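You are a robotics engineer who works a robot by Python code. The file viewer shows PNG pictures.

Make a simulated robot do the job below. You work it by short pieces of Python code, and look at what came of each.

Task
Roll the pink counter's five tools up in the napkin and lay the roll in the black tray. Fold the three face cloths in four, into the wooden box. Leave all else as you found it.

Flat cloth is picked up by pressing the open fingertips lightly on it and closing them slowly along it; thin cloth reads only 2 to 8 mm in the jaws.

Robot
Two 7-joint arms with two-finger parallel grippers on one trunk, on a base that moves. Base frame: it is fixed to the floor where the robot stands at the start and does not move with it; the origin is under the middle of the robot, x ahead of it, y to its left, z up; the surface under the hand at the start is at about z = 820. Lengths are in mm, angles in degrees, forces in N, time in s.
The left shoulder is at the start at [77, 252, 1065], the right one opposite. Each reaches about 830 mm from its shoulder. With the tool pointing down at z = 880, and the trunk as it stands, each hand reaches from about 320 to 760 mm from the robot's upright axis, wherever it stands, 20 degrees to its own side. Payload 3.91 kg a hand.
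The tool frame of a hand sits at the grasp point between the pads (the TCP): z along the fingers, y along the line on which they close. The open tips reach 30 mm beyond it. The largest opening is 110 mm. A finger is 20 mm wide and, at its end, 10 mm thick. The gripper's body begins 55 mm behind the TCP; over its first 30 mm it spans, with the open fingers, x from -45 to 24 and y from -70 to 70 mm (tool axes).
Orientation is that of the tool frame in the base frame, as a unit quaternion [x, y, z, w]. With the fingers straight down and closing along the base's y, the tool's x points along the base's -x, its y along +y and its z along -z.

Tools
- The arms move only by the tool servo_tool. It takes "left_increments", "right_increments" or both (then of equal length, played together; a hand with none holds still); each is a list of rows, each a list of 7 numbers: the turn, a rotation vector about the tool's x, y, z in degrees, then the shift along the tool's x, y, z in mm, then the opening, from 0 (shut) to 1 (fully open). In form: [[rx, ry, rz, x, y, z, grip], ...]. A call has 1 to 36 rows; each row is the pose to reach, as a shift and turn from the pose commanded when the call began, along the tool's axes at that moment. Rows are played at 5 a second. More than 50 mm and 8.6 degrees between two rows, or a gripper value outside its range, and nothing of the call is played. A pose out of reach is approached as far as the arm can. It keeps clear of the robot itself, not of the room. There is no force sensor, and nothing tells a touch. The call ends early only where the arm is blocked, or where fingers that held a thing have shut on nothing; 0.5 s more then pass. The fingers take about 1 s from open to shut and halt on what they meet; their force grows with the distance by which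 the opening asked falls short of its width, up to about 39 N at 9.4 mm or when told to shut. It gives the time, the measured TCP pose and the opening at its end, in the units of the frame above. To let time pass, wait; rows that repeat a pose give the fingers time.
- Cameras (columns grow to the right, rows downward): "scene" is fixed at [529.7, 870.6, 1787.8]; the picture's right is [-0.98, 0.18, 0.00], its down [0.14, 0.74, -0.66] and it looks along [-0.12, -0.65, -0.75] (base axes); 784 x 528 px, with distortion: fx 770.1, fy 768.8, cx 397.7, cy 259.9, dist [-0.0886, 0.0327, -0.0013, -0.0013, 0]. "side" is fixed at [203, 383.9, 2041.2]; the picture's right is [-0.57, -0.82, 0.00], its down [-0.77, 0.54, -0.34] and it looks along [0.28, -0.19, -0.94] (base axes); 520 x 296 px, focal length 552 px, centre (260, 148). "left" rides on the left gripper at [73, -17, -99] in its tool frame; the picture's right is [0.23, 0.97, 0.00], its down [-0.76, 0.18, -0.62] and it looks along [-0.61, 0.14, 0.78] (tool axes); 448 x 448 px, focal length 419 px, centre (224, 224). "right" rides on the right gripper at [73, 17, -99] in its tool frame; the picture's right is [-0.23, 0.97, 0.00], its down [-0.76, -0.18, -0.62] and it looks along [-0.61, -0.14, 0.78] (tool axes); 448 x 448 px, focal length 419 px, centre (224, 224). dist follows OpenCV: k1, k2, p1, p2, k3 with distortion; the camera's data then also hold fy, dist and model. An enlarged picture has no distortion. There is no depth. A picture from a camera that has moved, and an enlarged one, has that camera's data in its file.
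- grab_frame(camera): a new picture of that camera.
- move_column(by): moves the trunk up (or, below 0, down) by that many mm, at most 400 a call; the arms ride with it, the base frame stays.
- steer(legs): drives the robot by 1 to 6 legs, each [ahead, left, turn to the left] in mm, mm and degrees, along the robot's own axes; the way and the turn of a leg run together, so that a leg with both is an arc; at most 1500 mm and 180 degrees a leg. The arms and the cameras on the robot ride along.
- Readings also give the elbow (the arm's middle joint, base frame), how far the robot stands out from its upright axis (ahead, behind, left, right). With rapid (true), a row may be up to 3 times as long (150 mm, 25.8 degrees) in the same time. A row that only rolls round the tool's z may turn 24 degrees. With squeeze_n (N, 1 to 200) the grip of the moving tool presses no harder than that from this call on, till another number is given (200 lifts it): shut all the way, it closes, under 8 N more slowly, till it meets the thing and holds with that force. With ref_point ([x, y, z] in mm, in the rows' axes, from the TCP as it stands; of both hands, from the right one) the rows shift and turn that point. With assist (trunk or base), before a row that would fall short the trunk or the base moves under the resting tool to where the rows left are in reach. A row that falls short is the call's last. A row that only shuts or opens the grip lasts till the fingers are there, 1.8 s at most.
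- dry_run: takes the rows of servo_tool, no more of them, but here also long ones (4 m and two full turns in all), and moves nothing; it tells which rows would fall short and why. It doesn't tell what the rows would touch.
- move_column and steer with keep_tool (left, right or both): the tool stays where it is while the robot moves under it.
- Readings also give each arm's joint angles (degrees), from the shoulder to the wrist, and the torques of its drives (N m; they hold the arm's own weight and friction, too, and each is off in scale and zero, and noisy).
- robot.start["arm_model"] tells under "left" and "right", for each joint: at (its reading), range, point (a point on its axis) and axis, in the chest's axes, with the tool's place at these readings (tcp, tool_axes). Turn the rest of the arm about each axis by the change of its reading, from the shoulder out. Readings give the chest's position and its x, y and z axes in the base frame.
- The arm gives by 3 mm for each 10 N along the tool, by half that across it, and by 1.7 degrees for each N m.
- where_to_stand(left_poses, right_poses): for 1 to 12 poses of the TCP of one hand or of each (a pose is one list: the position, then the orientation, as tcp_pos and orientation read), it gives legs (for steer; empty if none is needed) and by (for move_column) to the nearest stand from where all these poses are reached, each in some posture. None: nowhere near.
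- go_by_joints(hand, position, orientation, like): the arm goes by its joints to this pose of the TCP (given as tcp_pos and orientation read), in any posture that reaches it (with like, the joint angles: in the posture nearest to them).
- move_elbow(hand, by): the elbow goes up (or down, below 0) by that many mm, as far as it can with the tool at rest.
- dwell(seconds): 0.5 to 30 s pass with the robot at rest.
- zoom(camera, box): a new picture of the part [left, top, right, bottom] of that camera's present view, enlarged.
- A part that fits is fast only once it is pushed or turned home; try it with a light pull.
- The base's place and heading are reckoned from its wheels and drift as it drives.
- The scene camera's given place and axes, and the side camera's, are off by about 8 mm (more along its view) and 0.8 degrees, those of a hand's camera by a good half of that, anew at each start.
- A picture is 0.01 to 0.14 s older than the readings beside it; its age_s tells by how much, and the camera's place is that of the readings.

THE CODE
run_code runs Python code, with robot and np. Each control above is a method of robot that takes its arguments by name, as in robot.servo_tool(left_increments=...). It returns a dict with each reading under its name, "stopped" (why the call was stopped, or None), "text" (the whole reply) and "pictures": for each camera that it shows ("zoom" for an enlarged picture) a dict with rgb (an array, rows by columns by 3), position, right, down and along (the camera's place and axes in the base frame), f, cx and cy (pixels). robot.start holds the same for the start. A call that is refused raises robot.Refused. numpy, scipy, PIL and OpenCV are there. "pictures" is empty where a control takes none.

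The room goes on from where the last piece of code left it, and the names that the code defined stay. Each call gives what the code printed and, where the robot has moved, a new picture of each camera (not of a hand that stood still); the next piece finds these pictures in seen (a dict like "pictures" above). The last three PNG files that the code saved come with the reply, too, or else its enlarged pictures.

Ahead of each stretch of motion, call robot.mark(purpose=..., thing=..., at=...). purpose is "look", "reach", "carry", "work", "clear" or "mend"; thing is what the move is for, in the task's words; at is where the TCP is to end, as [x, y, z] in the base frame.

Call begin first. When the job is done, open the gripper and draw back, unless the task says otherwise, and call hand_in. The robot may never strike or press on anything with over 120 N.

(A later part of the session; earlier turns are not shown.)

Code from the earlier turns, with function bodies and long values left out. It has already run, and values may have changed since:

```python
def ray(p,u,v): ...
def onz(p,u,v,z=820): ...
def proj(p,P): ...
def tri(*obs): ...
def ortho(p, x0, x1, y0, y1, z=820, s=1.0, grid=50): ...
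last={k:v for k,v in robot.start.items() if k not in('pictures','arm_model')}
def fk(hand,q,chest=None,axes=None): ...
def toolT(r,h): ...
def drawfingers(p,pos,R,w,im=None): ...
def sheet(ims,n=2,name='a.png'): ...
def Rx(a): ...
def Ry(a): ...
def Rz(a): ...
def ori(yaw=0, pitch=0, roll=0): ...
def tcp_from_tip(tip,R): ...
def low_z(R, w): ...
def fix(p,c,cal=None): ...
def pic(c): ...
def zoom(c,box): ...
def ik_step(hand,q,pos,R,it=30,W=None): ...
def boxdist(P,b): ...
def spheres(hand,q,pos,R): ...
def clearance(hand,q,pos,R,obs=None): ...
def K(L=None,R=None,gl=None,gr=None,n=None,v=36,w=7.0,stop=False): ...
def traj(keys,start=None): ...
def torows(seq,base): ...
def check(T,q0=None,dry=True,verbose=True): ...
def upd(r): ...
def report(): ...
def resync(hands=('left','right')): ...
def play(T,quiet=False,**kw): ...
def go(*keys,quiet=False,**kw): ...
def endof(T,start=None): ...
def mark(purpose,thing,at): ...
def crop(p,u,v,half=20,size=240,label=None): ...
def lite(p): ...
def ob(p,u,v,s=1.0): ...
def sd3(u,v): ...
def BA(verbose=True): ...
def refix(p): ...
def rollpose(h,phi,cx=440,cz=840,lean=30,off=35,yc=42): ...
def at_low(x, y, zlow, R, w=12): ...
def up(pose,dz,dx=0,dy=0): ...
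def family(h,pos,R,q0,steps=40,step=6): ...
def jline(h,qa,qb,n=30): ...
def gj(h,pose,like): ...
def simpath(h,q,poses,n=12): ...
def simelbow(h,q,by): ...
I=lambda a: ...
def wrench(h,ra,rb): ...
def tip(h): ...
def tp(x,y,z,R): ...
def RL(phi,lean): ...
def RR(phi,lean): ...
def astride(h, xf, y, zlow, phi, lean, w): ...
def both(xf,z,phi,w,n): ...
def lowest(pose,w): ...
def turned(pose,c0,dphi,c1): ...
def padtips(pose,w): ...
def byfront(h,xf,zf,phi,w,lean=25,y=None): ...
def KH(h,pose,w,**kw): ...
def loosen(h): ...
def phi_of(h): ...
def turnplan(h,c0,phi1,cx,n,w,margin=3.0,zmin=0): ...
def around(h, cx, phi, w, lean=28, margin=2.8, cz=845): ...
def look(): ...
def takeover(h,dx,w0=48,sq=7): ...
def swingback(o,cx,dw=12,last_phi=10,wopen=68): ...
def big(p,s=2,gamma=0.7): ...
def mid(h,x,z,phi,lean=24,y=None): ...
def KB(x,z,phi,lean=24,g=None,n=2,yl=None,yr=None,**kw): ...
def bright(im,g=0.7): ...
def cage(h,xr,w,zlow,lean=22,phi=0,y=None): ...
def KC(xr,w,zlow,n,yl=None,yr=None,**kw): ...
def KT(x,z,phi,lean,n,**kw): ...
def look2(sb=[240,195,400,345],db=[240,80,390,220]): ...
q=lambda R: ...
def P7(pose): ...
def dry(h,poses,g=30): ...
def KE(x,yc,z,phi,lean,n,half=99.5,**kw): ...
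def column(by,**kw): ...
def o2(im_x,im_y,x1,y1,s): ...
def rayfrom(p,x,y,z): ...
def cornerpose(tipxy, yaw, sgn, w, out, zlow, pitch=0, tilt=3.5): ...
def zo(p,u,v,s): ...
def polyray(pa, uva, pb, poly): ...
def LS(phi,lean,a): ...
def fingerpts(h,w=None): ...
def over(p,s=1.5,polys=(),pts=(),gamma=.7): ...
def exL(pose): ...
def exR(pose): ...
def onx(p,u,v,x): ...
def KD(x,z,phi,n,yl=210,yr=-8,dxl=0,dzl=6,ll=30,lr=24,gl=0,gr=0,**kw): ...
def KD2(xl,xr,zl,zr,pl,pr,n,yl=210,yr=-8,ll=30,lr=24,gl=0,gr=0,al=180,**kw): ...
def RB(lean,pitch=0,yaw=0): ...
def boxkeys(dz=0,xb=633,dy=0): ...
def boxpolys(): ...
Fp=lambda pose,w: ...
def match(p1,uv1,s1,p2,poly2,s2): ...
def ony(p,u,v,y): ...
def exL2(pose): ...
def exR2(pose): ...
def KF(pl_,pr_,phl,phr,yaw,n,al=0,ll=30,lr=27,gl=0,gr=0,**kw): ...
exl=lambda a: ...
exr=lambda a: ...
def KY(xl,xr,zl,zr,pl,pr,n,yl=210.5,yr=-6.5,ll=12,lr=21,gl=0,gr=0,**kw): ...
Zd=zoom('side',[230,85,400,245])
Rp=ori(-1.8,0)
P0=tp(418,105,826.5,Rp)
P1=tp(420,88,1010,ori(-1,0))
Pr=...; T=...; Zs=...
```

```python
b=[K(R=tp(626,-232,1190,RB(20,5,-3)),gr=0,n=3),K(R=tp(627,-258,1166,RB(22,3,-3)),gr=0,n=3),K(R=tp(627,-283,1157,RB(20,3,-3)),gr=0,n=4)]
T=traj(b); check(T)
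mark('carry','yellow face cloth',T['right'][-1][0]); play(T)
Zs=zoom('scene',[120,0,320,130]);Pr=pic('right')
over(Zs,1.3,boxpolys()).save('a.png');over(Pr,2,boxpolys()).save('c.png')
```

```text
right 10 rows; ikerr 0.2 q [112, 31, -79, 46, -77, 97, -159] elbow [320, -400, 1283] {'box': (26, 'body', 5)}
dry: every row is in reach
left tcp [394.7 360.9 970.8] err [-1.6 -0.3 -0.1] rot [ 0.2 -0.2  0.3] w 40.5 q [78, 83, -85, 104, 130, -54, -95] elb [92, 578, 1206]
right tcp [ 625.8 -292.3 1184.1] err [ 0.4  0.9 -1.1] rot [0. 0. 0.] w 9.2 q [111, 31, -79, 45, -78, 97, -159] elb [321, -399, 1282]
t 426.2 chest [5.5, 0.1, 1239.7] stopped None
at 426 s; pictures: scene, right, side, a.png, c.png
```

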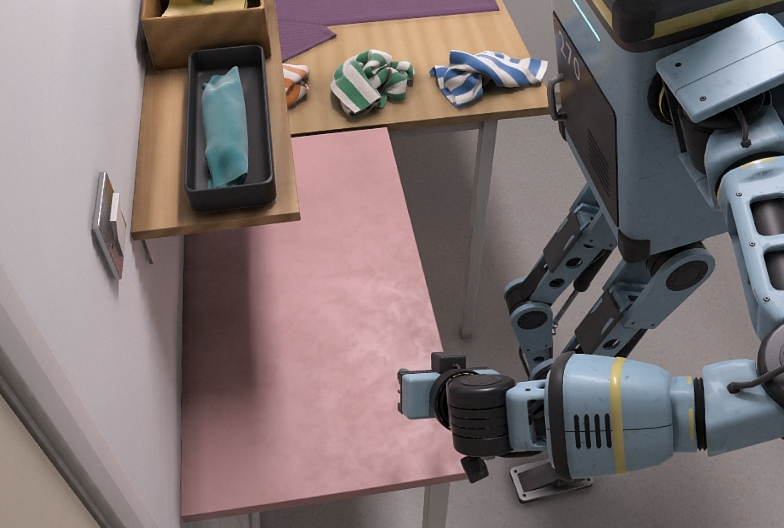

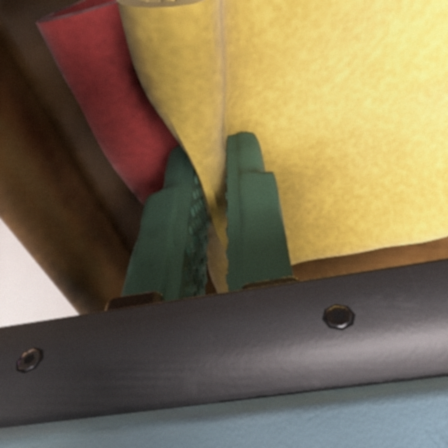

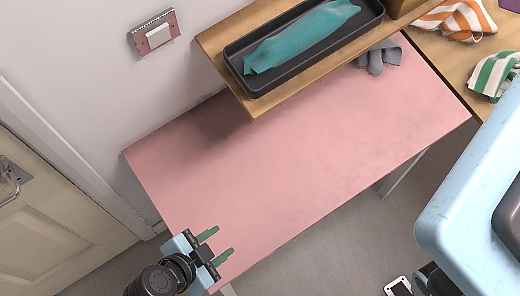

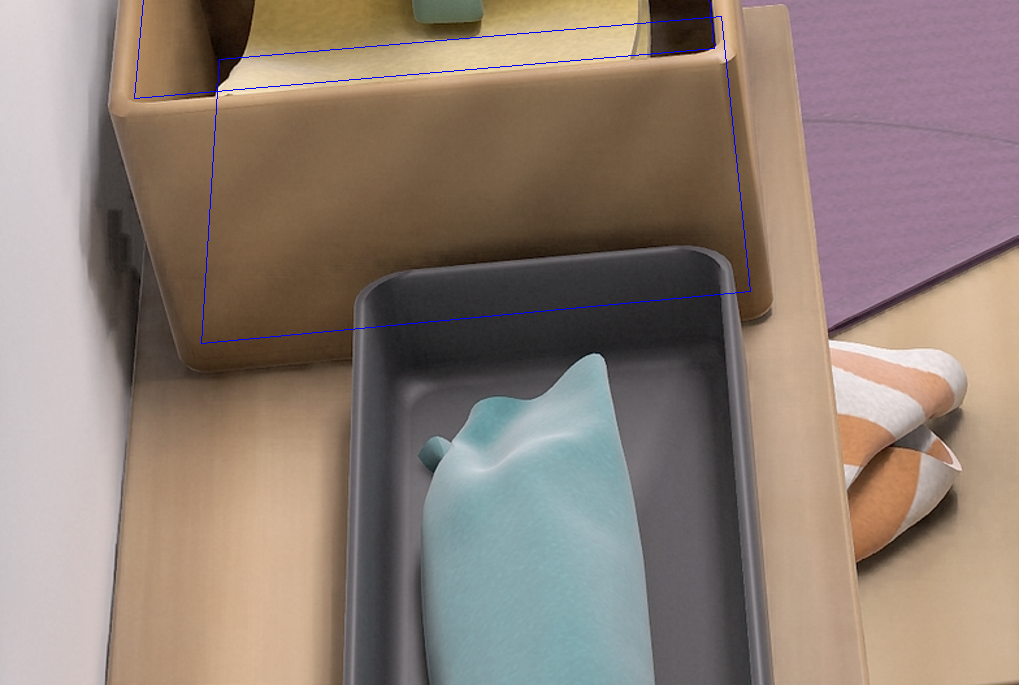

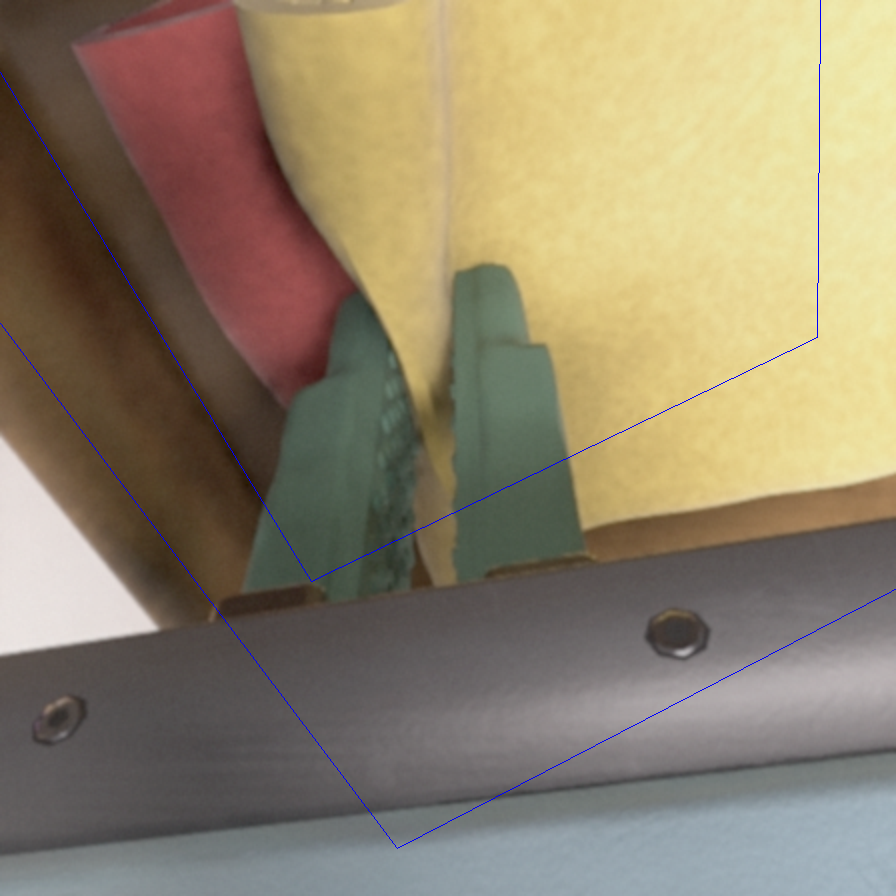

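```python
loosen('right')
keys=[K(R=tp(627,-283,1158,RB(19,3,-3)),gr=24,n=2),K(R=tp(627,-298,1192,RB(12,3,-3)),gr=26,n=3),K(R=tp(615,-282,1230,RB(4,1,-4)),gr=38,n=3),K(R=tp(568,-258,1242,RB(0,-4,-6)),gr=60,n=3)]
T=traj(keys); check(T)
mark('clear','yellow face cloth',T['right'][-1][0]); play(T)
Zs=zoom('scene',[120,0,320,130]);Pr=pic('right')
over(Pr,2,boxpolys()).save('c.png')
ortho(zoom('right',[20,0,448,340]),530,740,-350,-150,1152,4,grid=25).save('a.png'); big(Zs,1).save('b.png')
```

```text
right 11 rows; ikerr 0.2 q [127, 25, -94, 52, -74, 111, -146] elbow [312, -368, 1360] {'box': (33, 'body', 0)}
dry: every row is in reach
left tcp [394.7 360.4 971. ] err [-1.6 -0.8  0.1] rot [ 0.2 -0.2  0.3] w 40.5 q [78, 83, -85, 104, 130, -54, -95] elb [92, 578, 1206]
right tcp [ 570.3 -258.4 1270.9] err [ 0.2 -0.2 -1. ] rot [-0.2  0.  -0.1] w 59.5 q [126, 26, -92, 52, -76, 112, -145] elb [314, -368, 1356]
t 429.1 chest [5.5, -0.4, 1239.8] stopped None
at 429 s; pictures: scene, right, side, c.png, a.png, b.png
```

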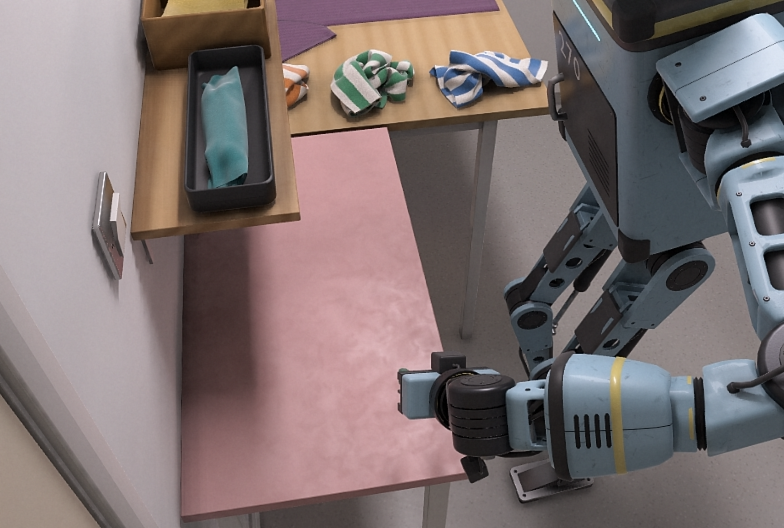

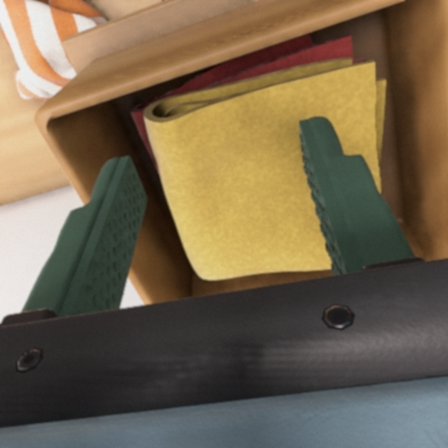

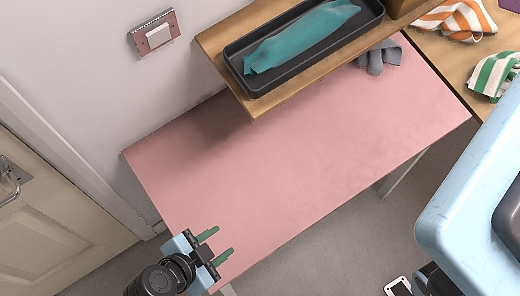

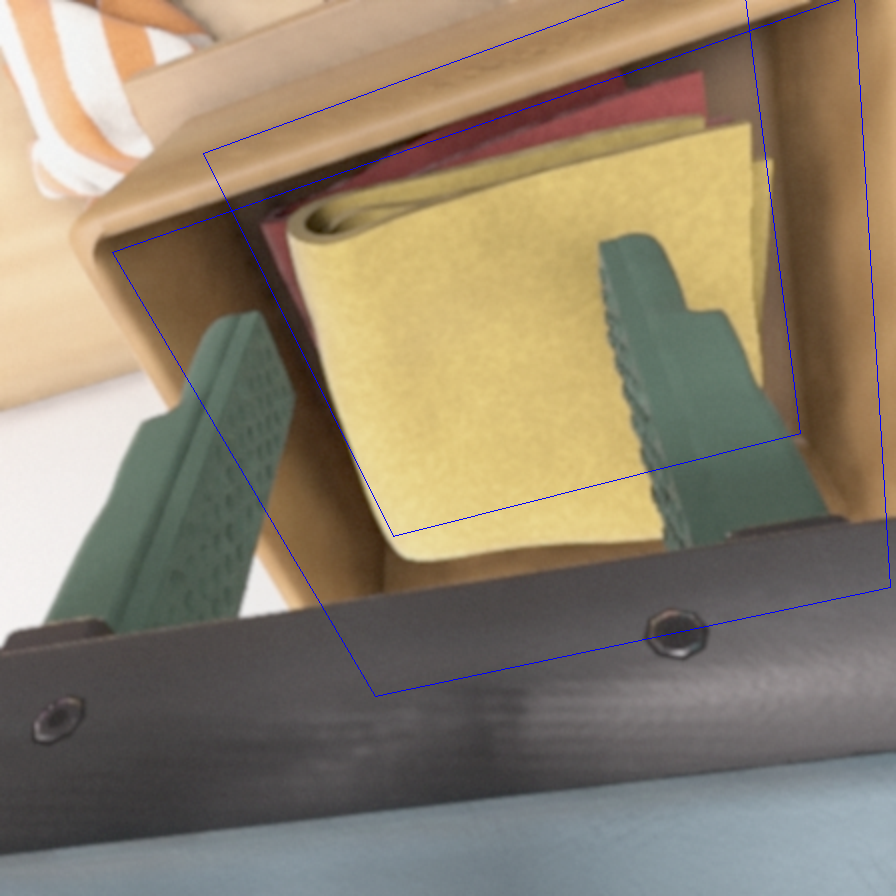

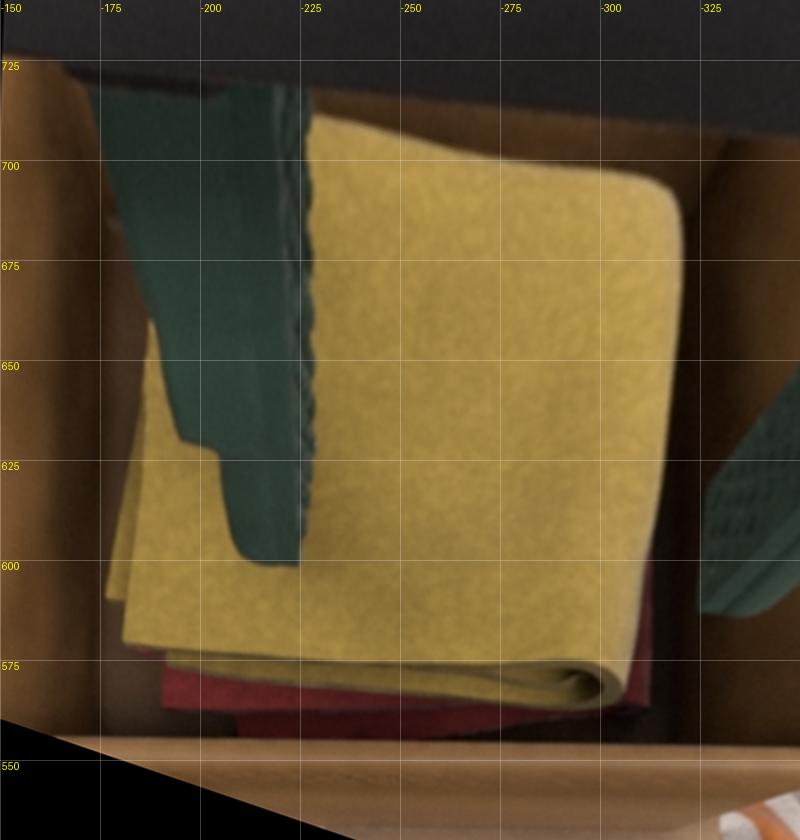

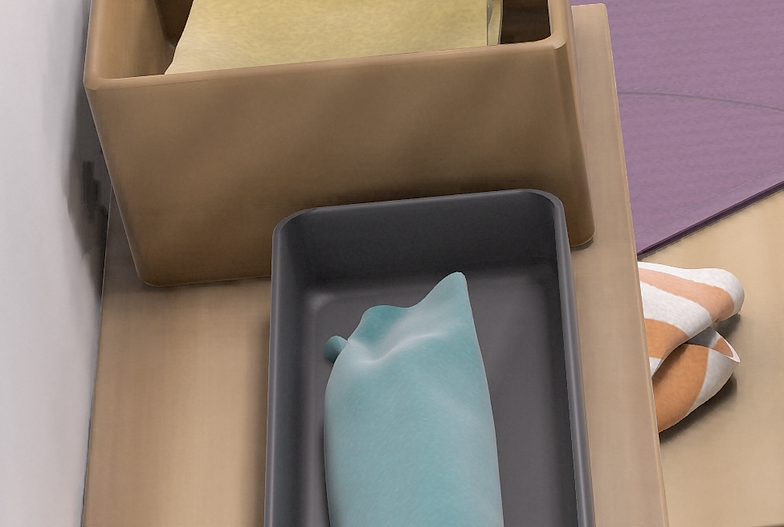

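```python
Zb=zoom('right',[230,0,420,130]); Zc=zoom('right',[110,40,260,170])
big(Zb,2,0.5).save('a.png'); big(Zc,2,0.5).save('b.png')
ortho(zoom('right',[110,0,420,200]),535,620,-330,-160,1122,7,grid=25).point(lambda v:int(255*(v/255)**0.55)).save('c.png')
print(Pr['position'])
```

```text
[ 504.9 -232.1 1377.9]
at 429 s; pictures: a.png, b.png, c.png
```

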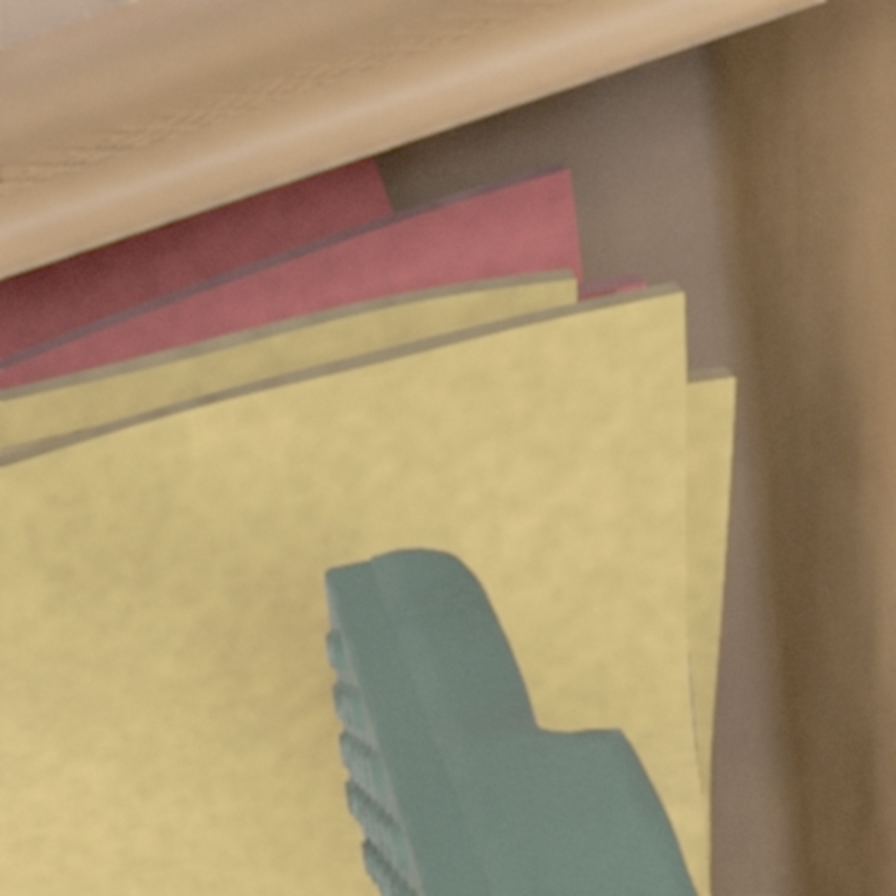

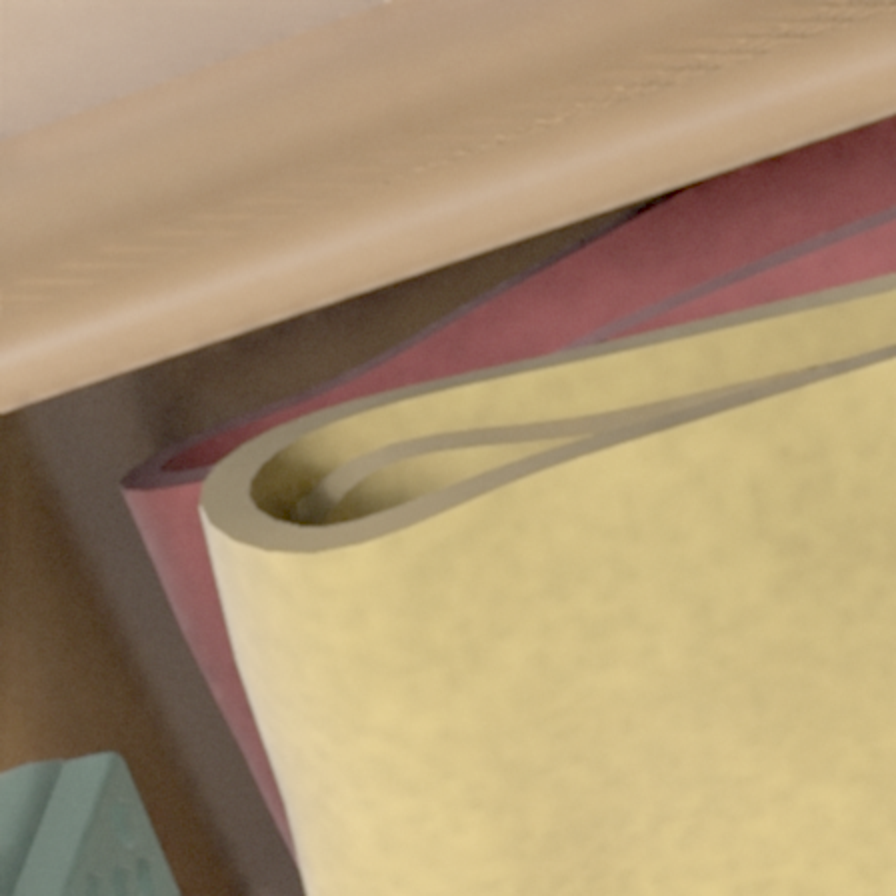

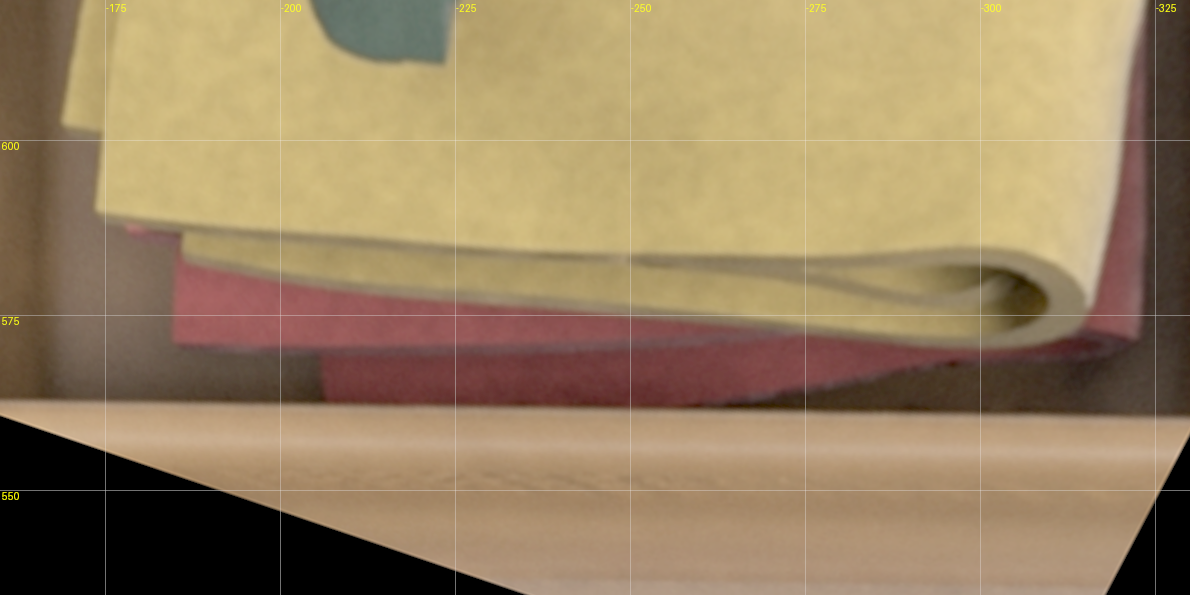

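```python
Rq=RB(-1,4,-6)
Pq=tp(632,-292,1149,Rq)
keys=[K(R=tp(618,-283,1228,RB(0,2,-6)),gr=50,n=3),K(R=up(Pq,40),gr=46,n=3)]
T=traj(keys); check(T)
Pr0=pic('right')
mark('mend','yellow face cloth, lift off the red one',Pq[0]); play(T)
Pr=pic('right'); over(Pr,2,boxpolys()+Fp(Pq,46)).save('c.png')
sheet([ortho(Pr,560,740,-350,-230,1157,4,grid=25),ortho(Pr0,560,740,-350,-230,1157,4,grid=25)],2,'a.png')
```

```text
right 6 rows; ikerr 0.2 q [122, 24, -95, 43, -83, 100, -155] elbow [327, -359, 1331] {}
dry: every row is in reach
left tcp [394.7 360.7 971. ] err [-1.6 -0.5  0.1] rot [ 0.2 -0.2  0.3] w 40.5 q [78, 83, -85, 104, 130, -54, -95] elb [92, 578, 1206]
right tcp [ 630.5 -291.4 1217.8] err [ 0.6 -0.1 -1.1] rot [-0.3 -0.1 -0. ] w 45.6 q [121, 24, -95, 43, -84, 100, -155] elb [327, -358, 1330]
t 430.8 chest [5.5, -0.1, 1239.9] stopped None
at 431 s; pictures: scene, right, side, c.png, a.png
```

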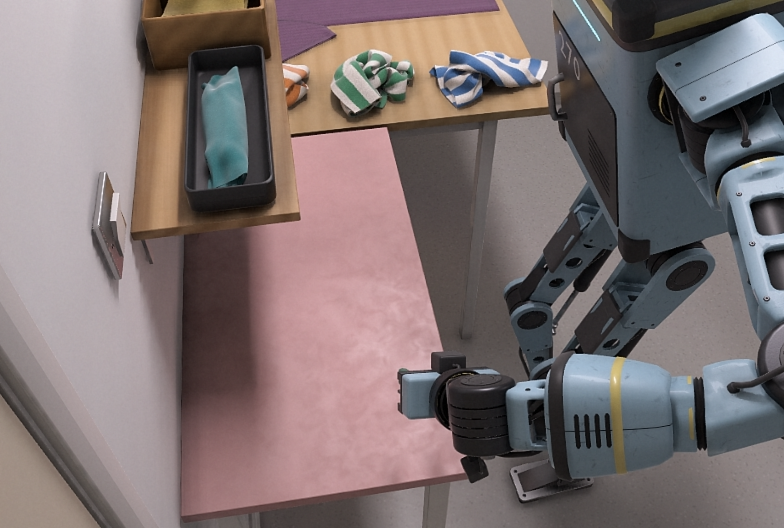

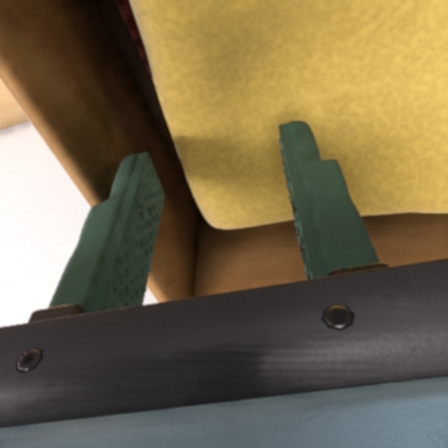

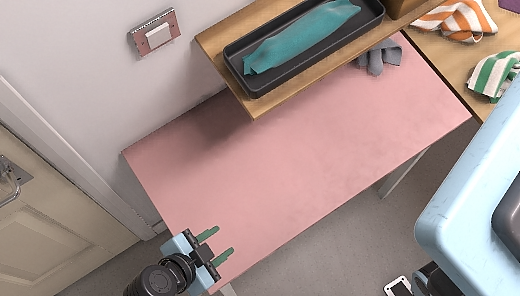

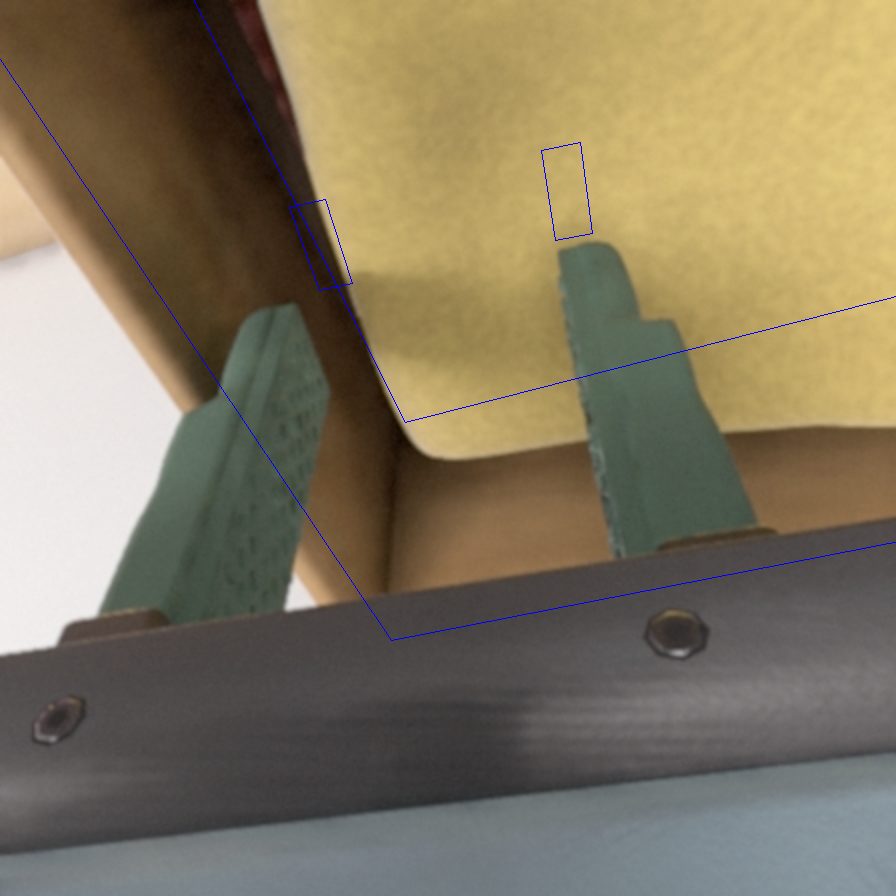

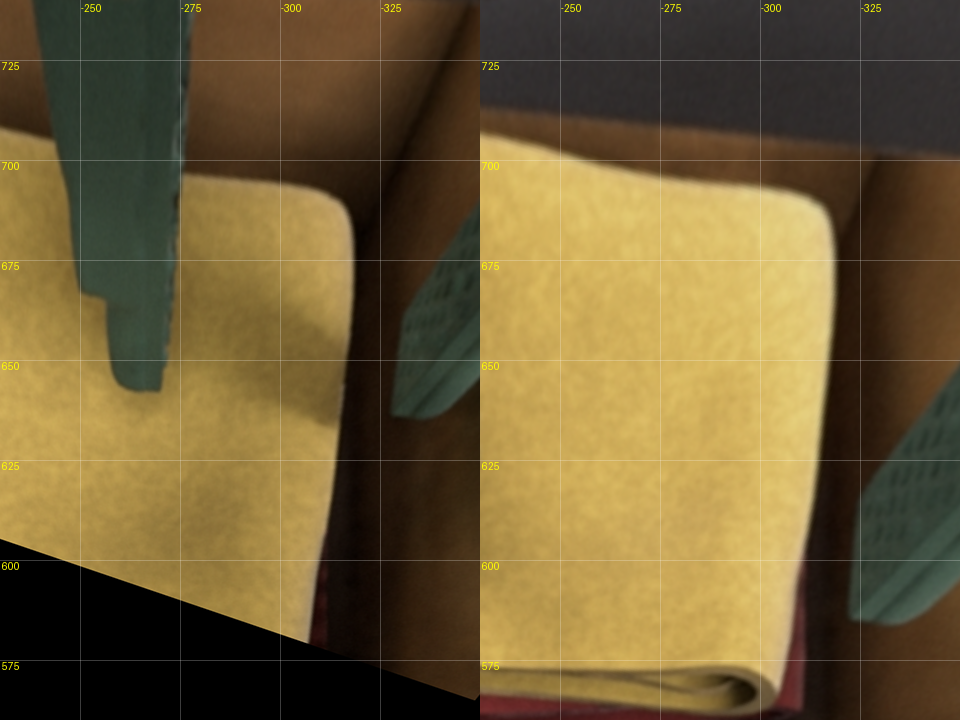

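```python
Pq=tp(632,-293.5,1147,Rq)
mark('mend','yellow face cloth, lift off the red one',Pq[0])
Pq2=tp(634,-276.5,1147,Rq)
play(traj([K(R=Pq,gr=46,n=4,stop=True)]))
play(traj([K(R=Pq2,gr=12,n=8),K(R=Pq2,gr=0,n=3)]),squeeze_n=22)
Pr=pic('right'); over(Pr,2,boxpolys()).save('c.png')
```

```text
left tcp [394.5 360.8 971. ] err [-1.8 -0.4  0.1] rot [ 0.2 -0.2  0.3] w 40.5 q [78, 83, -85, 104, 130, -54, -95] elb [92, 578, 1206]
right tcp [ 630.6 -293.  1178.1] err [ 0.7 -0.2  1.2] rot [-0.1 -0.2  0. ] w 45.6 q [118, 27, -95, 49, -84, 96, -152] elb [326, -375, 1310]
t 431.9 chest [5.2, 0.2, 1240.1] stopped None
left tcp [394.2 360.7 971.1] err [-2.1 -0.5  0.2] rot [ 0.2 -0.2  0.3] w 40.5 q [78, 83, -85, 104, 130, -54, -95] elb [92, 578, 1206]
right tcp [ 631.3 -277.2 1178.6] err [-0.6 -1.4  1.7] rot [-0.4 -0.3 -0.1] w 10.5 q [118, 25, -95, 49, -85, 97, -151] elb [330, -366, 1311]
t 435.1 chest [4.9, 0.1, 1239.9] stopped None
at 435 s; pictures: scene, right, side, c.png
```

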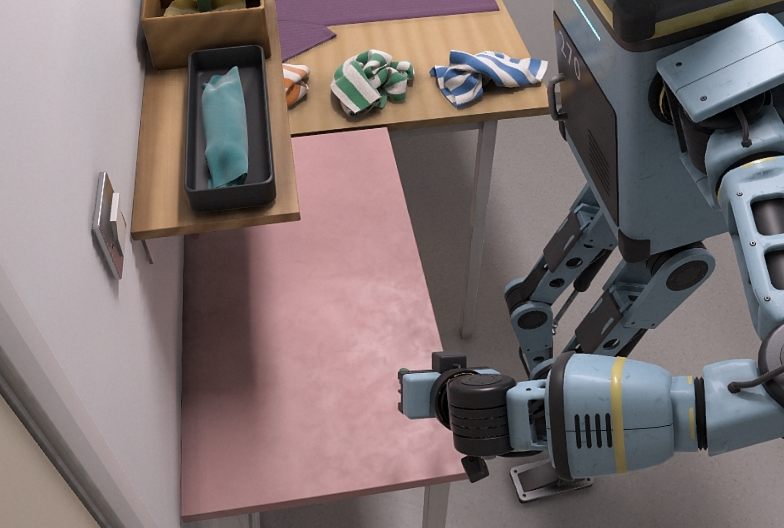

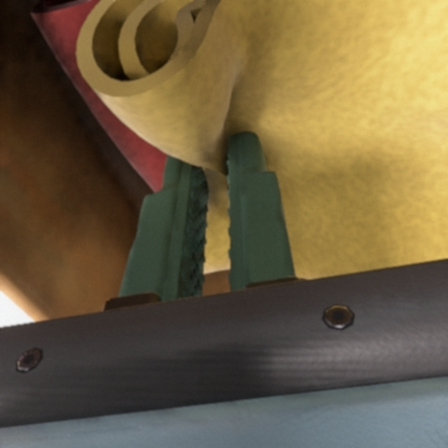

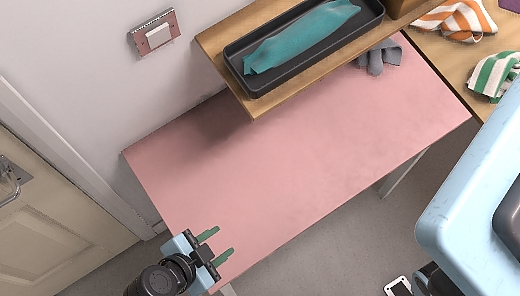

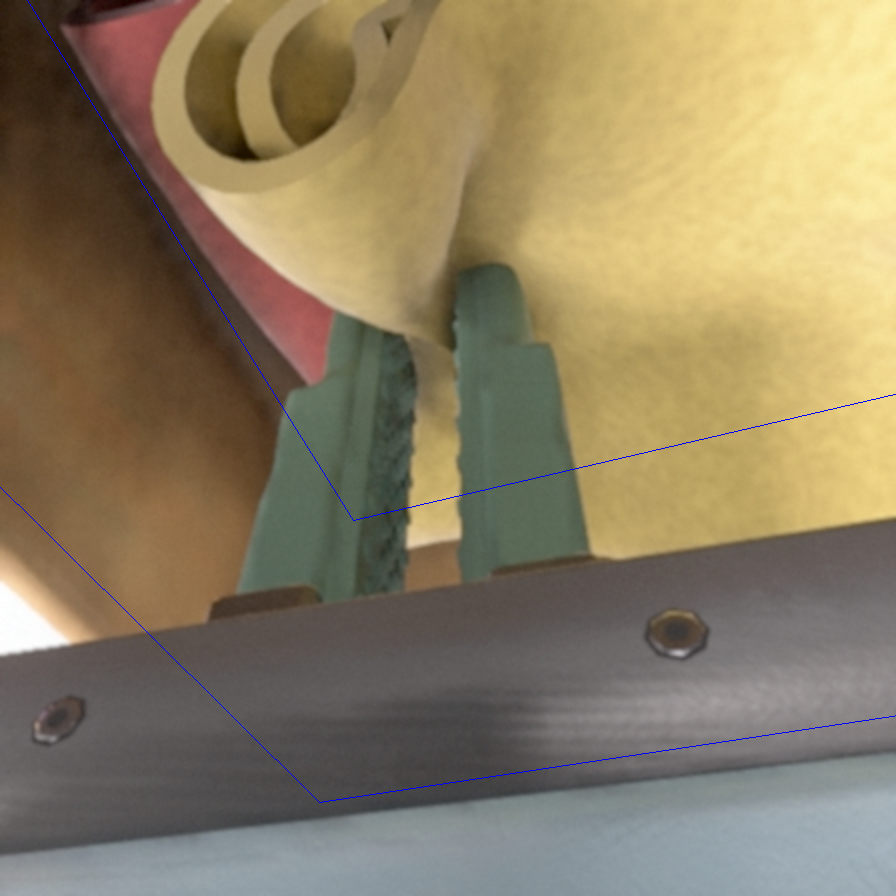

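```python
keys=[K(R=tp(632,-258,1195,RB(2,6,-5)),gr=0,n=3),K(R=tp(622,-222,1262,RB(2,12,-3)),gr=0,n=4),K(R=tp(600,-215,1318,RB(0,17,-3)),gr=0,n=3),K(R=tp(470,-205,1315,RB(0,14,-3)),gr=0,n=4),K(R=tp(425,-195,1180,RB(0,4,0)),gr=0,n=4),K(R=tp(425,-170,1010,RB(0,0,0)),gr=0,n=5)]
T=traj(keys); check(T)
mark('mend','yellow face cloth, lift off the red one',T['right'][-1][0]); play(T)
Zs=zoom('scene',[280,40,440,190]); Zd=zoom('side',[340,40,480,170]); Pr=pic('right')
big(Zs,1.5).save('a.png'); big(Zd,2.5).save('b.png'); sheet([big(zoom('left',[120,150,300,330]),1.5),big(Pr,1.5)],2,'c.png')
```

```text
right 23 rows; ikerr 0.1 q [112, 41, -102, 112, -86, 82, -110] elbow [294, -446, 1270] {'shelf': (55, 'body', 22), 'wall': (59, 'body', 0), 'box': (47, 'body', 0)}
dry: every row is in reach
left tcp [394.9 360.5 971.2] err [-1.4 -0.7  0.3] rot [ 0.2 -0.2  0.3] w 40.5 q [78, 83, -85, 104, 130, -54, -95] elb [92, 578, 1206]
right tcp [ 425.8 -170.  1037.7] err [ 0.8 -0.  -2.3] rot [ 0.1 -0.5 -0.2] w 9.5 q [112, 41, -102, 112, -87, 81, -109] elb [294, -447, 1271]
t 440.2 chest [5.5, 0.0, 1240.2] stopped None
at 441 s; pictures: scene, right, side, a.png, b.png, c.png
```

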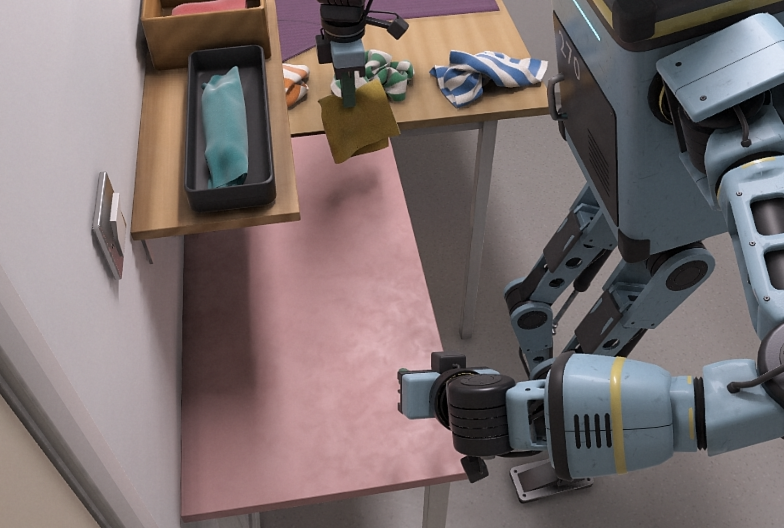

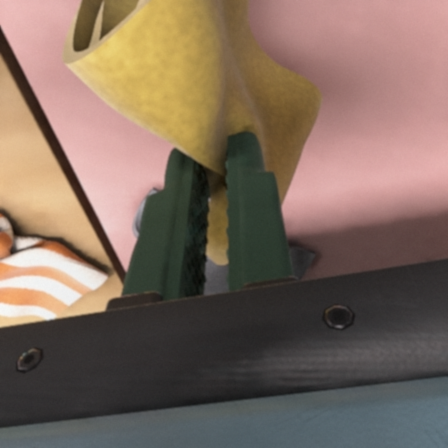

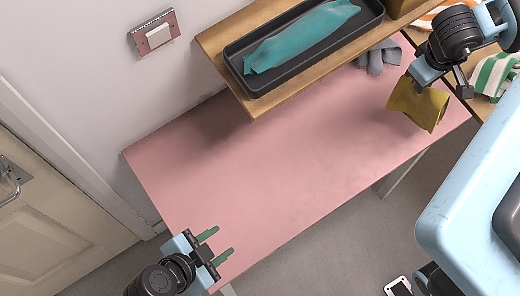

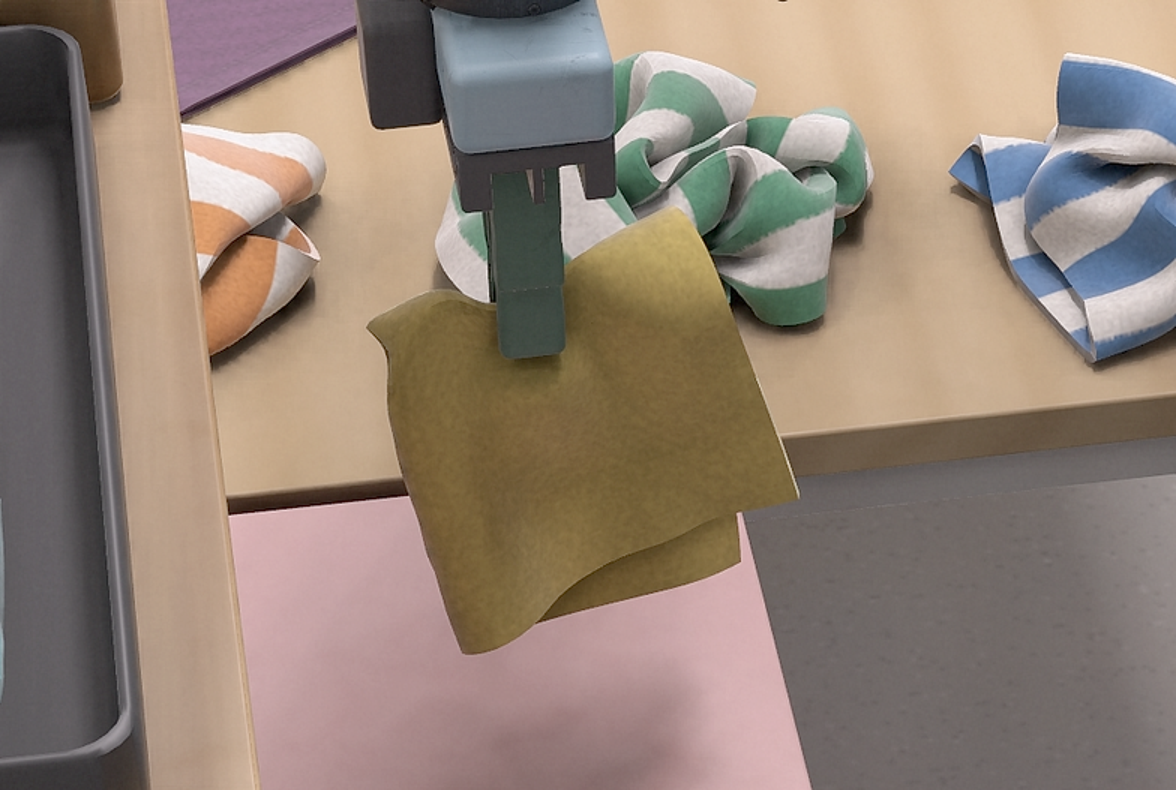

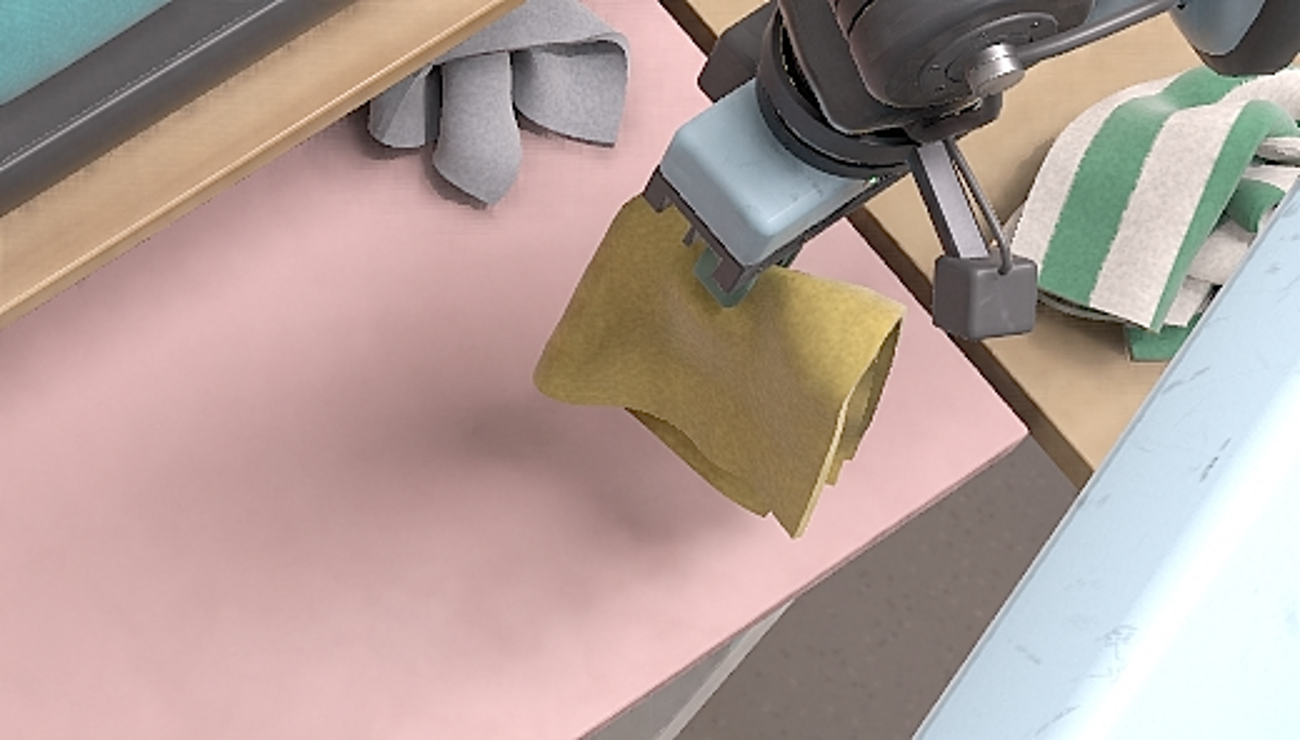

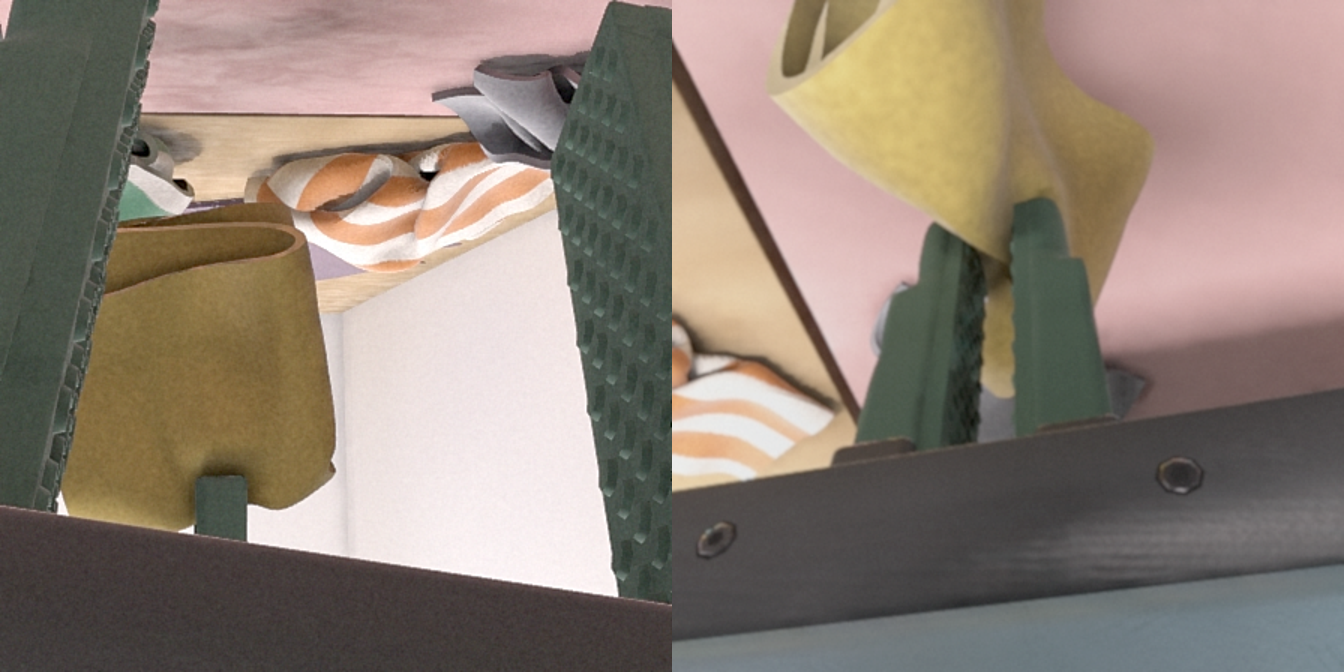

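```python
ps=pic('scene'); pd=pic('side'); pr=pic('right'); pl=pic('left')
big(ps,1.6).save('a.png')
sheet([big(pd,1.7),big(pr,1.3),big(pl,1.3)],2,'b.png')
z=zoom('side',[290,20,520,250]); big(z,2).save('c.png')
import dis
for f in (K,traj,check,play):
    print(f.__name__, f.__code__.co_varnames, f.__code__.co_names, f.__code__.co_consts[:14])
```

```text
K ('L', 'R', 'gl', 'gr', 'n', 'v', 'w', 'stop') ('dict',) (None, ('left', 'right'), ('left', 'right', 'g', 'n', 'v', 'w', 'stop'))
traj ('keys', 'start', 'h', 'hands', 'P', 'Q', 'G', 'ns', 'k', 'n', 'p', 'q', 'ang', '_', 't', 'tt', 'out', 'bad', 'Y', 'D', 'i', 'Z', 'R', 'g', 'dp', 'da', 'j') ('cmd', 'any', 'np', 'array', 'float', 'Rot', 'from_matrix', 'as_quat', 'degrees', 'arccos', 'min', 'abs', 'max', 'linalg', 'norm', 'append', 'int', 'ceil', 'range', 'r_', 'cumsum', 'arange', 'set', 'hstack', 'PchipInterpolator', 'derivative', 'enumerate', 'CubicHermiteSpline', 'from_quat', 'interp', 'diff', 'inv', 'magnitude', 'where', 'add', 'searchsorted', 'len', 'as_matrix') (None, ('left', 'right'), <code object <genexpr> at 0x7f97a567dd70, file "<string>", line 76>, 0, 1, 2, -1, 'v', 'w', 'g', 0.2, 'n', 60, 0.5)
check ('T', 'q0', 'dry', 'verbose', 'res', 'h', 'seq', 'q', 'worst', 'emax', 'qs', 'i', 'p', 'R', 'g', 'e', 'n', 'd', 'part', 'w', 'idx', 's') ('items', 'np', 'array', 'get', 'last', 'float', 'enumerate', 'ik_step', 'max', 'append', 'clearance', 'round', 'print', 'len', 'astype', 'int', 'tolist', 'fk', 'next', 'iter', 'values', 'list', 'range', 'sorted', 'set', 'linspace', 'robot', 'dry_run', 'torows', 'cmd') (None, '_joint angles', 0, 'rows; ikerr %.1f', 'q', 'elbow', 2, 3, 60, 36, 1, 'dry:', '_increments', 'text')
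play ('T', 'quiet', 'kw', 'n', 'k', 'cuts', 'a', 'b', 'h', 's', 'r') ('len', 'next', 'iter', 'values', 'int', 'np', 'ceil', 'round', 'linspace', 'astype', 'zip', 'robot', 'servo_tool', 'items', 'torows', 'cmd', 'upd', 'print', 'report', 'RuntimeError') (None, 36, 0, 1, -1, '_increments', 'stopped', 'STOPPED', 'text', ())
at 441 s; pictures: a.png, b.png, c.png
```

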